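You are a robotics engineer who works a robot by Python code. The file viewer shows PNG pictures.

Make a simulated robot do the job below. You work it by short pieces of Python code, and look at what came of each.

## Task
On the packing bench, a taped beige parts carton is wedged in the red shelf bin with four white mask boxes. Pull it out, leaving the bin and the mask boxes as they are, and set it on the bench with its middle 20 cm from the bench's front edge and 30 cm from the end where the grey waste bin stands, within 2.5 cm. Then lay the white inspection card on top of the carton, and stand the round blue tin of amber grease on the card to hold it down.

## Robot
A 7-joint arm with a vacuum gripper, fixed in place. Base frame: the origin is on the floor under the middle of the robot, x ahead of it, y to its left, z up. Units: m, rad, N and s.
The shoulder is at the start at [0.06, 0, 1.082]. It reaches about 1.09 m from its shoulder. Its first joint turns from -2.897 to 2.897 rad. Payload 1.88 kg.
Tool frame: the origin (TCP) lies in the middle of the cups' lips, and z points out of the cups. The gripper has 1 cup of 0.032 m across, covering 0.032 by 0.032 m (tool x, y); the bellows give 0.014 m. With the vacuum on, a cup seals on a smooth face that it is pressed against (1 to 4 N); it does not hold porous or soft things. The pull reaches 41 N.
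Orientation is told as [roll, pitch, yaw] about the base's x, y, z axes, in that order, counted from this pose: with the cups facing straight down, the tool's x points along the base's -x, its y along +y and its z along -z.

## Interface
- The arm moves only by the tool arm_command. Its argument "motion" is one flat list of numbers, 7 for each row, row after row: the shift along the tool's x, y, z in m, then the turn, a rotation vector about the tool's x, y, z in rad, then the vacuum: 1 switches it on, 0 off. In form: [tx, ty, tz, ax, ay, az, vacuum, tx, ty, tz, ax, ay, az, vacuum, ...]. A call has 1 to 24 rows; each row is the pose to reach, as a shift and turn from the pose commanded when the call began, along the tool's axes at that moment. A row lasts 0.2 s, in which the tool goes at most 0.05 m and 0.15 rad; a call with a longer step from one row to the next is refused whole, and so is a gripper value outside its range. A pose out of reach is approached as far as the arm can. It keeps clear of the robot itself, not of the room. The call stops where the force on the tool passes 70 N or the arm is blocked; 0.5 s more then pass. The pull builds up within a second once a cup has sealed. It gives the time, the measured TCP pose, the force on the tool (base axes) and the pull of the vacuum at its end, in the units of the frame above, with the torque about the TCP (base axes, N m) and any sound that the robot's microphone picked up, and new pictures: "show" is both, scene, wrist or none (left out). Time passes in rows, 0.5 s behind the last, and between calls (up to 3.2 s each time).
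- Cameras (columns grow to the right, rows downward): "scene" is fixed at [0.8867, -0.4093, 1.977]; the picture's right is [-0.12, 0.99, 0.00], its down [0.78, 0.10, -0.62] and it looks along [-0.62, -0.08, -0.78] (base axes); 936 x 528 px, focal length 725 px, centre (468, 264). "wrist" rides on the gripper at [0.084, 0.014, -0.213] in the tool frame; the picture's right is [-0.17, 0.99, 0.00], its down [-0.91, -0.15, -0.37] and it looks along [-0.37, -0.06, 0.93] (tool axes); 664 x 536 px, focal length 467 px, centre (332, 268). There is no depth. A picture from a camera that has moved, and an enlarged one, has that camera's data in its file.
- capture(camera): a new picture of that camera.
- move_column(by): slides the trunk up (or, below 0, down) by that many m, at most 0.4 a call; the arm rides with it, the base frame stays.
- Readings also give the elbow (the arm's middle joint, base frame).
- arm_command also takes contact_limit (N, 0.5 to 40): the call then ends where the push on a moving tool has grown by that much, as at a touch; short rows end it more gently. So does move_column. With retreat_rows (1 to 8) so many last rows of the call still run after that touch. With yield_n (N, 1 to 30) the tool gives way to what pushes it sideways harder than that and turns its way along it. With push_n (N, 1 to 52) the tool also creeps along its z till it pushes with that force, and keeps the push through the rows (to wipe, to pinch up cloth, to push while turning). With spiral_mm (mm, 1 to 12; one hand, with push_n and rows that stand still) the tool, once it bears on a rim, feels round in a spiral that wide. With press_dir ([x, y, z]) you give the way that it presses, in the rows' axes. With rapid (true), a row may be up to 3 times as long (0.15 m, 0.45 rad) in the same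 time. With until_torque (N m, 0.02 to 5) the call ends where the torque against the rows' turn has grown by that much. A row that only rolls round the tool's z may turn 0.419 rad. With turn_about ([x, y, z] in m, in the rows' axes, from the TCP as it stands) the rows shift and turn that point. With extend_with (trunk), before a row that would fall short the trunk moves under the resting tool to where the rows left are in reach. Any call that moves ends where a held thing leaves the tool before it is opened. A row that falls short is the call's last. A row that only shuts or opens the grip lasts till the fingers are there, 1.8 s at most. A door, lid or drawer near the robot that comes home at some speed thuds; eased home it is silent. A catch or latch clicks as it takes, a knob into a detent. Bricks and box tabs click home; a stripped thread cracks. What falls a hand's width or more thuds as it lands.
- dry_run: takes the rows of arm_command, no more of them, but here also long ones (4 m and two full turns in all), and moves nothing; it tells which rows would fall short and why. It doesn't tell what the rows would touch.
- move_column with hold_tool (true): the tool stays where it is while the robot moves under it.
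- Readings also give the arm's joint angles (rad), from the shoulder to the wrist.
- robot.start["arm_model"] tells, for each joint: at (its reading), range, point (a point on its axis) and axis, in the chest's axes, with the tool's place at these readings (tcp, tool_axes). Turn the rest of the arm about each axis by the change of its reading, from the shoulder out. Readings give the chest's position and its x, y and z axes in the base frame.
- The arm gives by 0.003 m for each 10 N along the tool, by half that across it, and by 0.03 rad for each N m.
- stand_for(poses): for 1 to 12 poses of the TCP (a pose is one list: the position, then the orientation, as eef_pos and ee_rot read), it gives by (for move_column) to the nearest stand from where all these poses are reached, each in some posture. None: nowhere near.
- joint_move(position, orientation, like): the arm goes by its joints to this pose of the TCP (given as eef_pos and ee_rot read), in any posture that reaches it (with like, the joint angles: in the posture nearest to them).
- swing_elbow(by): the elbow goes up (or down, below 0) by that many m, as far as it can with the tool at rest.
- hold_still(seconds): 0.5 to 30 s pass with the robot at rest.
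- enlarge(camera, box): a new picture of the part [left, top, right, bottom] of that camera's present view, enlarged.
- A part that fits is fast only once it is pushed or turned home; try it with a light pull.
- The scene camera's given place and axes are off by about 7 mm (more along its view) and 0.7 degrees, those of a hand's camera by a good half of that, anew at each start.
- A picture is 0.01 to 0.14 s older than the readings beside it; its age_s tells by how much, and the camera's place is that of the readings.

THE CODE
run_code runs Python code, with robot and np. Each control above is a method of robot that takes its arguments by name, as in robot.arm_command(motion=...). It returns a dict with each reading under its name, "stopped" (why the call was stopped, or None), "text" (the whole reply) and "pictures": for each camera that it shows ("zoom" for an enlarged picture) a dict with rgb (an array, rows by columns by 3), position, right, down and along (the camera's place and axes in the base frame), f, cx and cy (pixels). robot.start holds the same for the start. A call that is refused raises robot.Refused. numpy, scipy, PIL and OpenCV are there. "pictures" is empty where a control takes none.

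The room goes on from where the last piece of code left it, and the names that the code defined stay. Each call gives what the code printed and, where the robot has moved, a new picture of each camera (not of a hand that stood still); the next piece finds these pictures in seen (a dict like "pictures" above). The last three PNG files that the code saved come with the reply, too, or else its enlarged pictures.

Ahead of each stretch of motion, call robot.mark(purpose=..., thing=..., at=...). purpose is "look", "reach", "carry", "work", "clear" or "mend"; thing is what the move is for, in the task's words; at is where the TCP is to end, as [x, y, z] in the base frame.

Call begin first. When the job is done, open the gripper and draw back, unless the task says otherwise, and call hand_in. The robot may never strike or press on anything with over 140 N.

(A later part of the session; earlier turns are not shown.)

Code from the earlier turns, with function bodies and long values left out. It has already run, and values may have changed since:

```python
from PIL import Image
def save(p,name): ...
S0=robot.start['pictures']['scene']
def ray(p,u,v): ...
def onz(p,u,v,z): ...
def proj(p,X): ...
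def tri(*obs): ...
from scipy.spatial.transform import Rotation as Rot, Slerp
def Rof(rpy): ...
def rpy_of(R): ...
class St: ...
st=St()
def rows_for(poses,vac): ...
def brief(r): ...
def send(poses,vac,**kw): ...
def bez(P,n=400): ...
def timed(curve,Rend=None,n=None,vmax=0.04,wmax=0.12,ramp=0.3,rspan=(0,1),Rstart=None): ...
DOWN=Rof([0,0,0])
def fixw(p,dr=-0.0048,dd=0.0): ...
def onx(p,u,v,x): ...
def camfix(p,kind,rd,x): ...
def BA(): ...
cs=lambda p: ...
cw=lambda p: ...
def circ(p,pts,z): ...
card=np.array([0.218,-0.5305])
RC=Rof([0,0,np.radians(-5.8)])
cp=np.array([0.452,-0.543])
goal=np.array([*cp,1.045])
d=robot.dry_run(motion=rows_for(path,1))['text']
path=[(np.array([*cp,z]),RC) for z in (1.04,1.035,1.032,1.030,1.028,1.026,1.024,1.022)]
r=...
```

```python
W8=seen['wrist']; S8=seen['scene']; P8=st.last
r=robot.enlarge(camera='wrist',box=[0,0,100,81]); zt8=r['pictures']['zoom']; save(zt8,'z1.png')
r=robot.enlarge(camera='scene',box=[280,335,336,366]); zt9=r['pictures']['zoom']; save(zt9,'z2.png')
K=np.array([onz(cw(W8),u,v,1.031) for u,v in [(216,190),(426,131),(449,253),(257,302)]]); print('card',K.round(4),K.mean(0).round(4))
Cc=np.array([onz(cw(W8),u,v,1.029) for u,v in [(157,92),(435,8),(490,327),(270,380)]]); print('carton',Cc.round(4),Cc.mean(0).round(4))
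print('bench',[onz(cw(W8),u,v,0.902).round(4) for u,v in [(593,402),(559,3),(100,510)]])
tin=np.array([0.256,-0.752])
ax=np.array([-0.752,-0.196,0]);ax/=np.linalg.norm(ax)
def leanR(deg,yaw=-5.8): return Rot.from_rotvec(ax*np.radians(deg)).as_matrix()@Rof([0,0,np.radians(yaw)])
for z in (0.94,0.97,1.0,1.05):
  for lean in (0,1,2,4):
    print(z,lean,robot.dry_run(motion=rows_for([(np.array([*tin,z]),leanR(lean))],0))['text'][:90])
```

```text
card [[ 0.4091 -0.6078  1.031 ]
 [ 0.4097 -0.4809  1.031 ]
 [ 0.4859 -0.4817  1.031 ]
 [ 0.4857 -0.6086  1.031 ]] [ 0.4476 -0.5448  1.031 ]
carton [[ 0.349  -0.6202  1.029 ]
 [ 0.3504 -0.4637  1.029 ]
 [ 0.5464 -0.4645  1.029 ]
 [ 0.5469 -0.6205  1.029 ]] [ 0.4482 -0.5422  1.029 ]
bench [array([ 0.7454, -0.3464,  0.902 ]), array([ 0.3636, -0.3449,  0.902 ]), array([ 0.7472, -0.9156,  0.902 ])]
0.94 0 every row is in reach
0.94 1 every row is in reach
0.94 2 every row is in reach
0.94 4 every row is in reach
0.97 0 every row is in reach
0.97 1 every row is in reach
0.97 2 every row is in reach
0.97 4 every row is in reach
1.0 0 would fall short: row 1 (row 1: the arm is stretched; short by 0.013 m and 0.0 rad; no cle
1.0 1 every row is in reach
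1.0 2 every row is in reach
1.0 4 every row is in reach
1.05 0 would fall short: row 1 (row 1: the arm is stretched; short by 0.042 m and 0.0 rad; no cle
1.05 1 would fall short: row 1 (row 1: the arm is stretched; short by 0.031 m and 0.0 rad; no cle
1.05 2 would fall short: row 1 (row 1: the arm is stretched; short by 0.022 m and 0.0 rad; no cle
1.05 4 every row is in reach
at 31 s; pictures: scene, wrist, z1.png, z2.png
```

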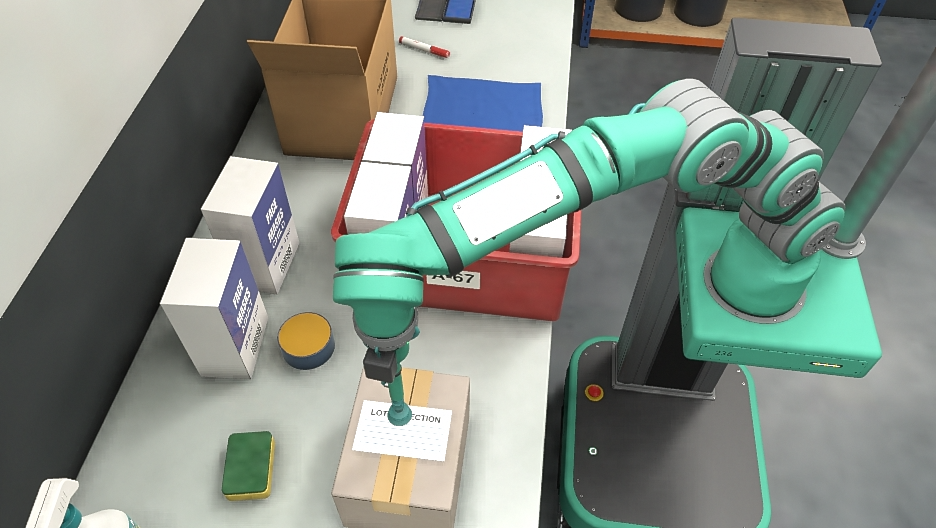

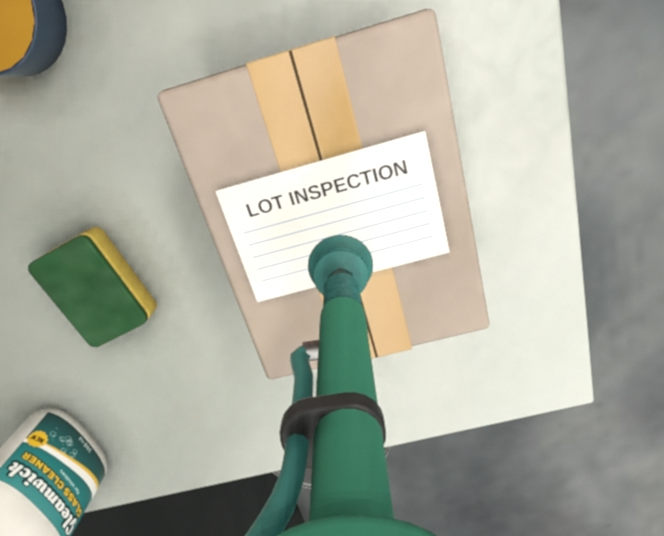

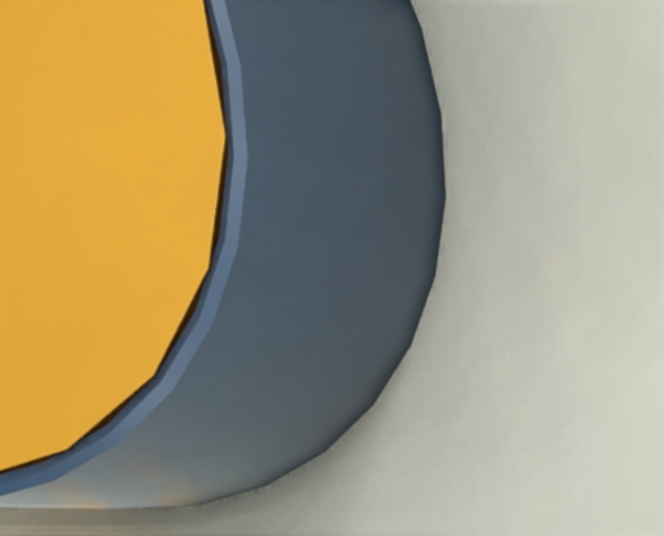

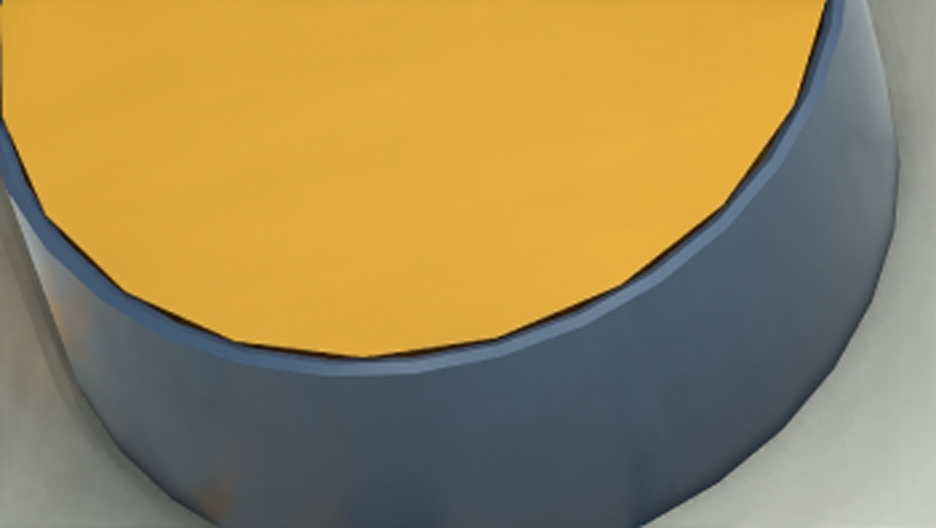

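```python
RT=leanR(1.5)
goal=np.array([*tin,0.96])
path=timed(bez([st.p,[0.35,-0.63,1.11],[0.268,-0.71,1.07],[0.258,-0.745,1.0],goal]),RT,vmax=0.04,ramp=0.33)
for p,R in path: print(p.round(3))
d=robot.dry_run(motion=rows_for(path,0))['text']; print(len(path),d)
if d.startswith('every row'):
    robot.mark(purpose='reach',thing='round blue tin of amber grease',at=[*tin,0.945])
    r=send(path,0)
```

```text
[ 0.449 -0.546  1.091]
[ 0.438 -0.555  1.093]
[ 0.421 -0.571  1.095]
[ 0.396 -0.592  1.095]
[ 0.367 -0.619  1.091]
[ 0.339 -0.646  1.083]
[ 0.313 -0.673  1.07 ]
[ 0.29  -0.699  1.05 ]
[ 0.272 -0.722  1.025]
[ 0.262 -0.739  0.999]
[ 0.258 -0.747  0.978]
[ 0.256 -0.751  0.964]
[ 0.256 -0.752  0.96 ]
13 every row is in reach
time_s: 34.0
eef_pos: [0.2583, -0.7522, 0.9604]
ee_rot: [-0.021, -0.004, -0.096]
ft_force: [0.8, -0.3, -0.5]
ft_torque: [0.0, -0.04, 0.0]
pull: 0.0
joint angles: [1.312, 1.251, -0.068, 0.421, -0.581, 1.833, -1.794]
elbow: [0.1582, -0.3737, 1.2413]
joints allow a turn about the tool's z of: [4.887, -1.222]
trunk travel left (down, up): [-0.585, 0.005]
chest position: [0.0001, -0.0015, 1.1399]
chest axes: [[1.0, -0.0001, 0.0], [0.0001, 1.0, 0.0012], [0.0, -0.0012, 1.0]]
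at 34 s; pictures: scene, wrist
```

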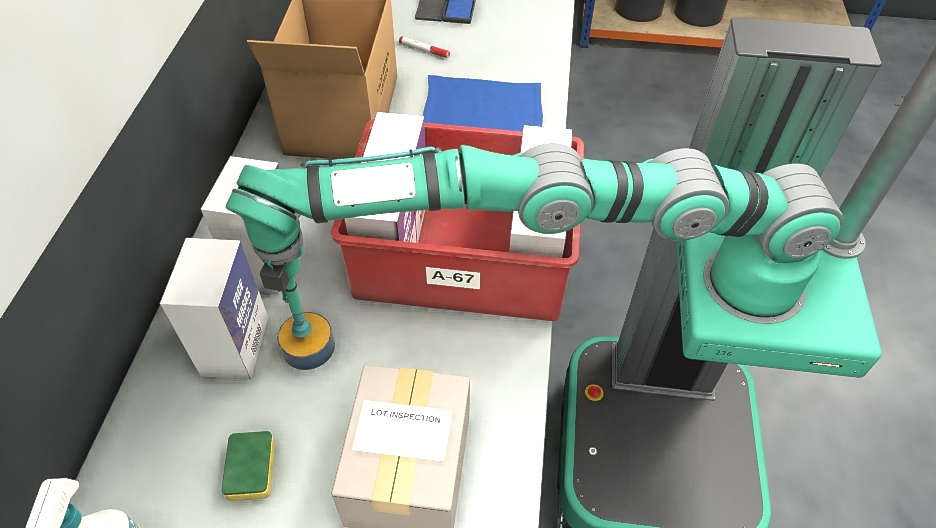

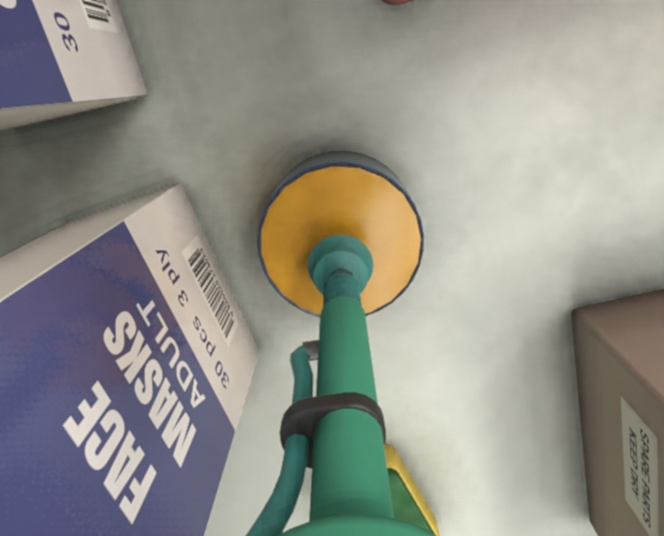

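```python
W9=seen['wrist']; P9=st.last
rim9=[(258,240),(270,202),(300,174),(340,163),(385,176),(414,205),(424,240),(415,278),(390,303),(300,308),(270,280)]
for z in (0.942,0.945): print(z,circ(cw(W9),rim9,z))
c9,_=circ(cw(W9),rim9,0.944)
tin2=(c9+tin)/2 - 0.5*(np.array(P9['eef_pos'][:2])-tin)
print(tin2)
robot.mark(purpose='reach',thing='round blue tin of amber grease',at=[*tin2,0.944])
path=[(np.array([*tin2,z]),RT) for z in (0.955,0.95,0.947,0.945,0.943,0.9415,0.94)]
r=send(path,1,contact_limit=3)
```

```text
0.942 (array([ 0.2541, -0.752 ]), np.float64(0.0438))
0.945 (array([ 0.253 , -0.7517]), np.float64(0.0433))
[ 0.25355 -0.7518 ]
time_s: 35.8
eef_pos: [0.2525, -0.7513, 0.9439]
ee_rot: [-0.03, -0.006, -0.096]
ft_force: [0.9, 0.1, 0.1]
ft_torque: [-0.03, 0.02, -0.01]
pull: 40.4
joint angles: [1.318, 1.187, 0.005, 0.487, -0.531, 1.721, -1.749]
elbow: [0.1546, -0.3691, 1.2535]
joints allow a turn about the tool's z of: [4.887, -1.222]
trunk travel left (down, up): [-0.584, 0.006]
chest position: [-0.0018, 0.0006, 1.14]
chest axes: [[1.0, 0.0, 0.0005], [0.0, 1.0, -0.0002], [-0.0005, 0.0002, 1.0]]
stopped in row 6: the force on the tool changed by as much as was asked; the commanded pose now lies on the row's line, as far along as the tool got
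at 36 s; pictures: scene, wrist
```

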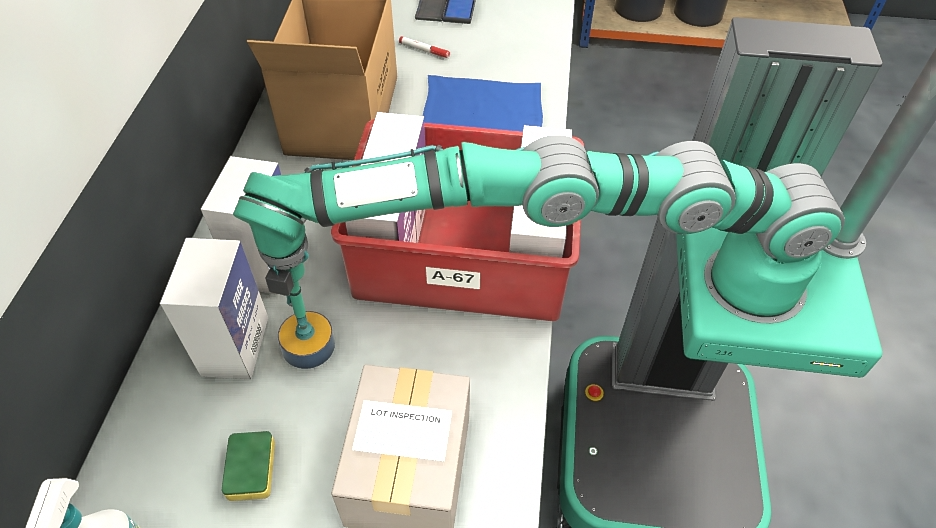

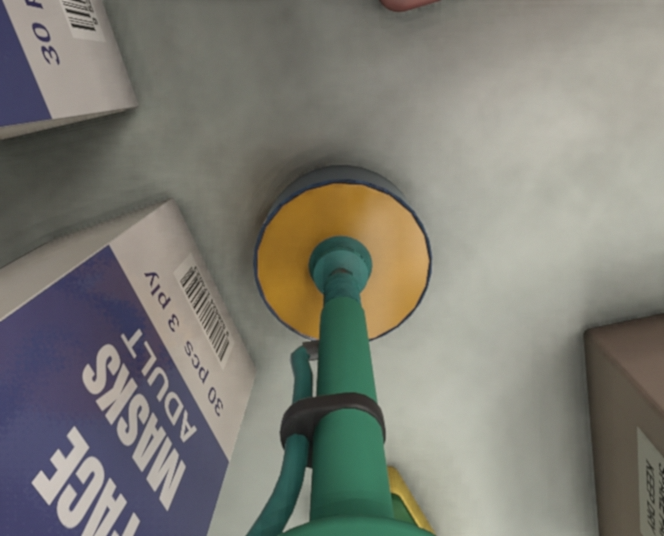

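```python
st.p=np.array([*tin2,st.p[2]]); st.R=RT
tp=np.array([0.448,-0.5445])
goal=np.array([*tp,1.086])
RT2=leanR(0.8)
cv=bez([st.p,[0.254,-0.748,1.01],[0.24,-0.665,1.17],[0.43,-0.555,1.16],goal])
dx=np.maximum(0.348-cv[:,0],0); dy=np.maximum(-0.622-cv[:,1],0); dh=np.maximum(np.hypot(dx,dy)-0.045,0); dz=np.maximum(cv[:,2]-0.043-1.031,0)
print('min clearance',np.hypot(dh,dz)[:330].min())
path=timed(cv,RT2,vmax=0.034,ramp=0.28)
for p,R in path: print(p.round(3))
d=robot.dry_run(motion=rows_for(path,1))['text']; print(len(path),d)
if d.startswith('every row') and np.hypot(dh,dz)[:330].min()>0.02:
    robot.mark(purpose='carry',thing='round blue tin of amber grease',at=[*tp,1.072])
    r=send(path,1)
```

```text
min clearance 0.03451090522832577
[ 0.254 -0.752  0.947]
[ 0.254 -0.75   0.958]
[ 0.254 -0.746  0.975]
[ 0.255 -0.737  0.998]
[ 0.259 -0.724  1.026]
[ 0.267 -0.707  1.054]
[ 0.279 -0.688  1.078]
[ 0.295 -0.667  1.099]
[ 0.315 -0.646  1.115]
[ 0.338 -0.624  1.126]
[ 0.363 -0.603  1.131]
[ 0.389 -0.583  1.13 ]
[ 0.414 -0.565  1.123]
[ 0.432 -0.554  1.111]
[ 0.443 -0.548  1.098]
[ 0.447 -0.545  1.089]
[ 0.448 -0.544  1.086]
17 every row is in reach
time_s: 40.4
eef_pos: [0.4467, -0.5439, 1.0865]
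ee_rot: [-0.013, -0.008, -0.096]
ft_force: [-0.9, 0.2, -3.1]
ft_torque: [0.01, 0.0, 0.0]
pull: 40.8
joint angles: [0.949, 0.614, 0.148, 0.977, -0.503, 1.66, -1.354]
elbow: [0.2249, -0.2285, 1.4195]
joints allow a turn about the tool's z of: [4.363, -1.571]
trunk travel left (down, up): [-0.584, 0.006]
chest position: [-0.0018, 0.0007, 1.1401]
chest axes: [[1.0, 0.0, 0.0006], [0.0, 1.0, -0.0003], [-0.0006, 0.0003, 1.0]]
at 40 s; pictures: scene, wrist
```

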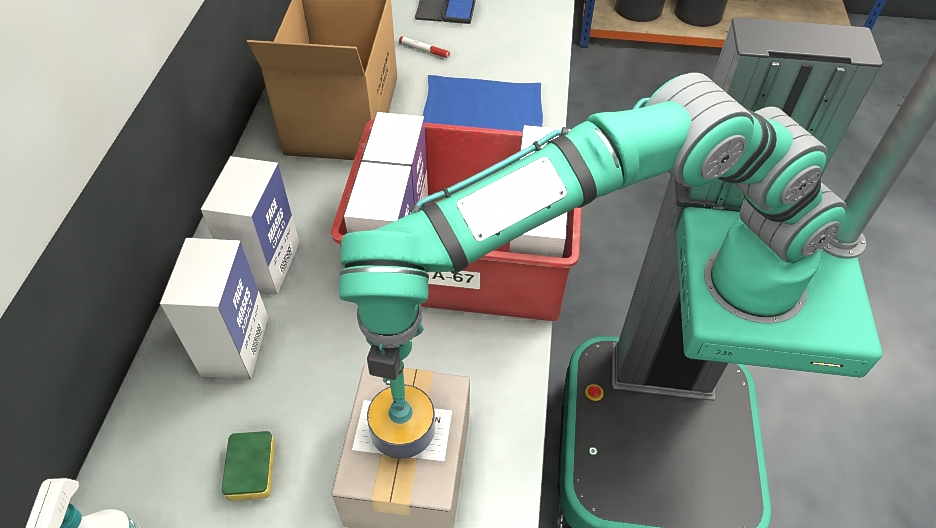

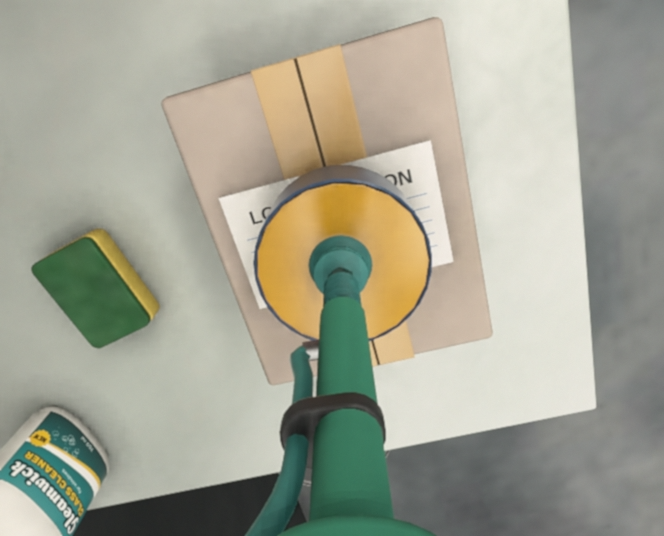

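```python
robot.mark(purpose='carry',thing='round blue tin of amber grease',at=[*tp,1.071])
path=[(np.array([*tp,z]),RT2) for z in (1.081,1.076,1.073,1.071,1.069,1.067,1.065,1.063,1.061)]
r=send(path,1,contact_limit=4)
```

```text
time_s: 42.0
eef_pos: [0.4481, -0.5434, 1.0731]
ee_rot: [-0.011, -0.008, -0.096]
ft_force: [0.0, 0.3, -1.3]
ft_torque: [0.07, 0.05, 0.03]
pull: 40.6
joint angles: [0.949, 0.616, 0.164, 0.988, -0.487, 1.625, -1.34]
elbow: [0.224, -0.2289, 1.4155]
joints allow a turn about the tool's z of: [4.363, -1.571]
trunk travel left (down, up): [-0.584, 0.006]
chest position: [-0.0019, 0.0007, 1.14]
chest axes: [[1.0, 0.0, 0.0006], [0.0, 1.0, -0.0004], [-0.0006, 0.0004, 1.0]]
stopped in row 6: the force on the tool changed by as much as was asked; the commanded pose now lies on the row's line, as far along as the tool got
at 42 s; pictures: scene, wrist
```

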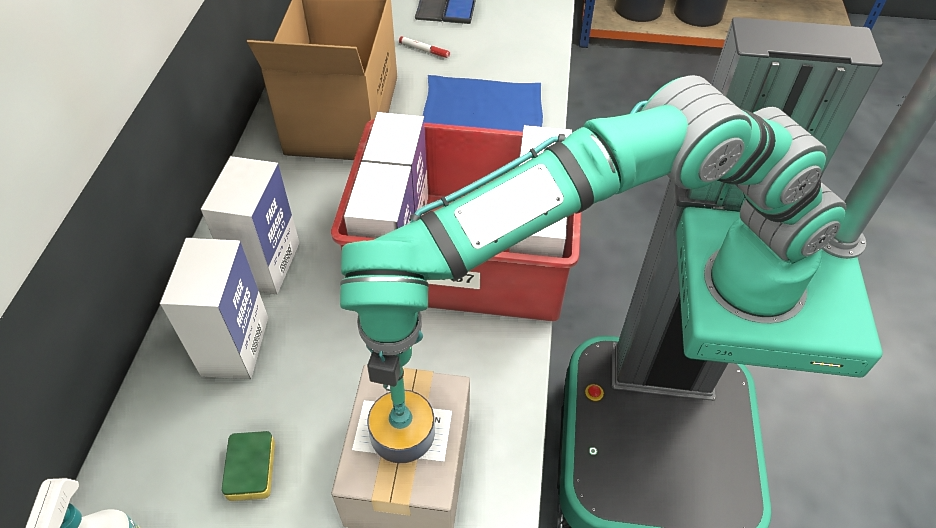

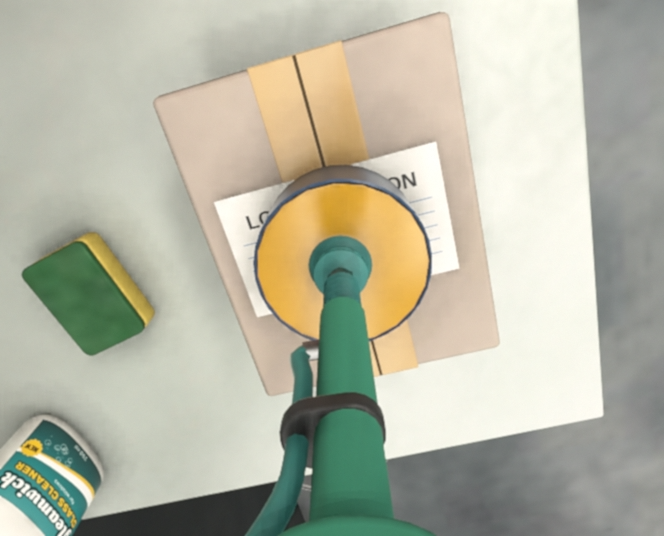

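```python
st.p=np.array([*tp,st.p[2]]); st.R=RT2
goal=np.array([0.42,-0.49,1.21])
robot.mark(purpose='clear',thing='round blue tin of amber grease',at=list(goal))
pl=np.array([*tp,1.072])
r=send([(pl,RT2)]*2,[1,0])
assert r['pull']<2
path=timed(bez([st.p,[*tp,1.16],goal]),RT2,vmax=0.04,ramp=0.35)
d=robot.dry_run(motion=rows_for(path,0))['text']; print(len(path),d)
if d.startswith('every row'): r=send(path,0)
```

```text
time_s: 43.7
eef_pos: [0.4475, -0.5434, 1.0732]
ee_rot: [-0.011, -0.006, -0.096]
ft_force: [-0.2, 0.4, 0.0]
ft_torque: [0.02, -0.02, 0.04]
pull: 0.0
joint angles: [0.949, 0.607, 0.168, 0.997, -0.485, 1.62, -1.339]
elbow: [0.2193, -0.2295, 1.4187]
joints allow a turn about the tool's z of: [4.363, -1.571]
trunk travel left (down, up): [-0.584, 0.006]
chest position: [0.0003, -0.0006, 1.1416]
chest axes: [[1.0, 0.0, -0.0003], [0.0, 1.0, 0.0006], [0.0003, -0.0006, 1.0]]
7 every row is in reach
time_s: 45.5
eef_pos: [0.4203, -0.4898, 1.2088]
ee_rot: [-0.018, -0.002, -0.097]
ft_force: [-0.3, -0.5, -0.4]
ft_torque: [0.01, 0.0, -0.01]
pull: 0.1
joint angles: [0.932, 0.459, 0.063, 1.033, -0.627, 1.915, -1.456]
elbow: [0.1919, -0.1765, 1.4712]
joints allow a turn about the tool's z of: [4.538, -1.396]
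trunk travel left (down, up): [-0.584, 0.006]
chest position: [0.0003, -0.0005, 1.1416]
chest axes: [[1.0, 0.0, -0.0003], [0.0, 1.0, 0.0006], [0.0003, -0.0006, 1.0]]
at 45 s; pictures: scene, wrist
```

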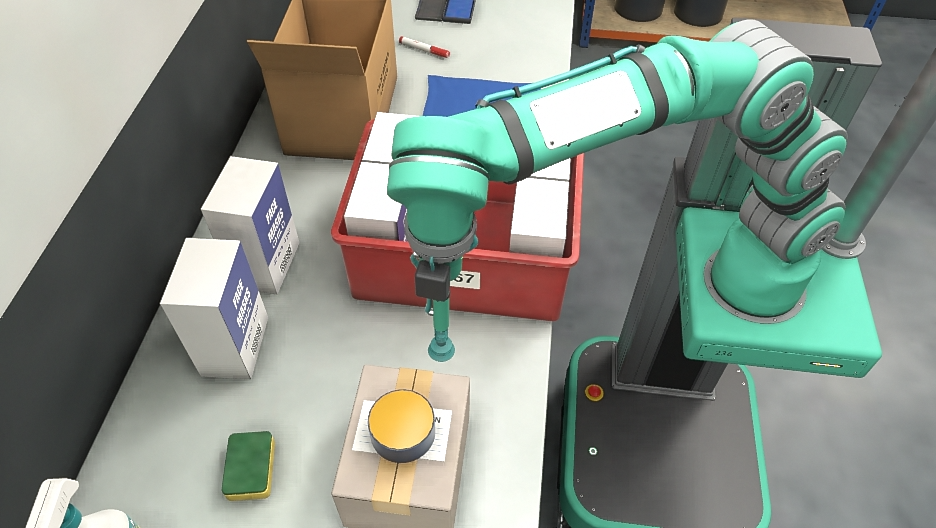

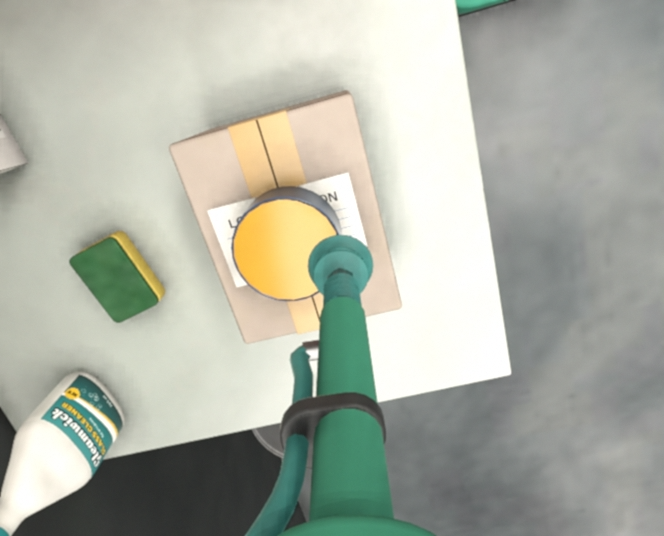

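```python
Wf=seen['wrist']; Sf=robot.capture(camera='scene')['pictures']['scene']
Cc=np.array([onz(cw(Wf),u,v,1.029) for u,v in [(169,145),(350,92),(401,307),(246,343)]]); m=Cc.mean(0)
e=[onz(cw(Wf),u,v,0.902) for u,v in [(511,375),(457,5),(110,458)]]
print(m.round(4),np.round(e,4),'from end',(e[0][0]+e[2][0])/2-m[0],'from front',(e[0][1]+e[1][1])/2-m[1])
Image.fromarray(((Sf['rgb'].astype(float)+S0['rgb'])/2).astype(np.uint8)).save('z1.png')
r=robot.enlarge(camera='scene',box=[300,350,520,528]); save(r['pictures']['zoom'],'z2.png')
```

```text
[ 0.4461 -0.5432  1.029 ] [[ 0.7461 -0.3459  0.902 ]
 [ 0.3014 -0.343   0.902 ]
 [ 0.7455 -0.9285  0.902 ]] from end 0.2997405647061534 from front 0.1987999687206073
at 45 s; pictures: z1.png, z2.png
```

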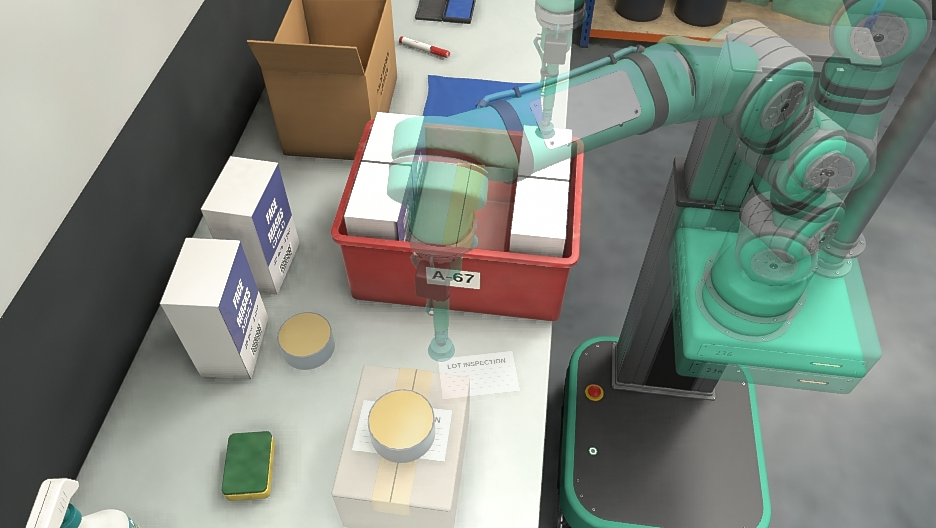

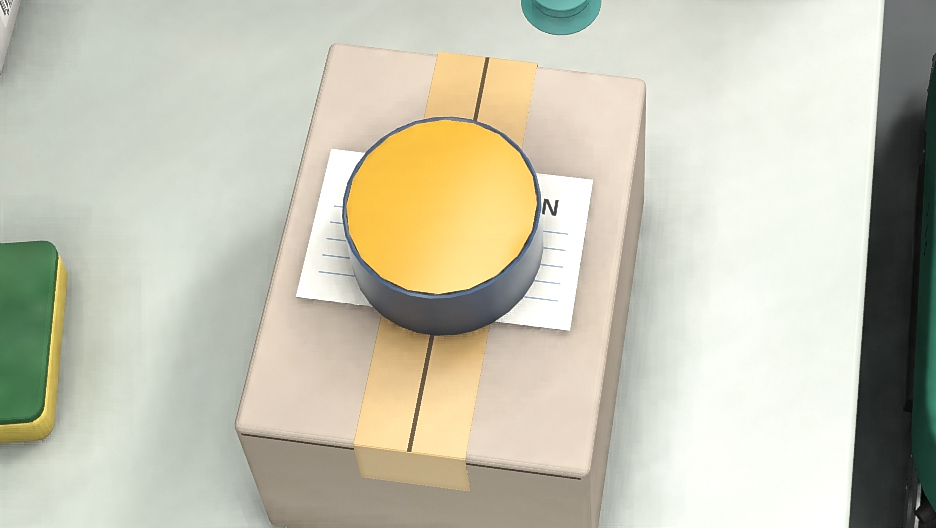

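Request:
hand_in()

```text
Handed in.
```

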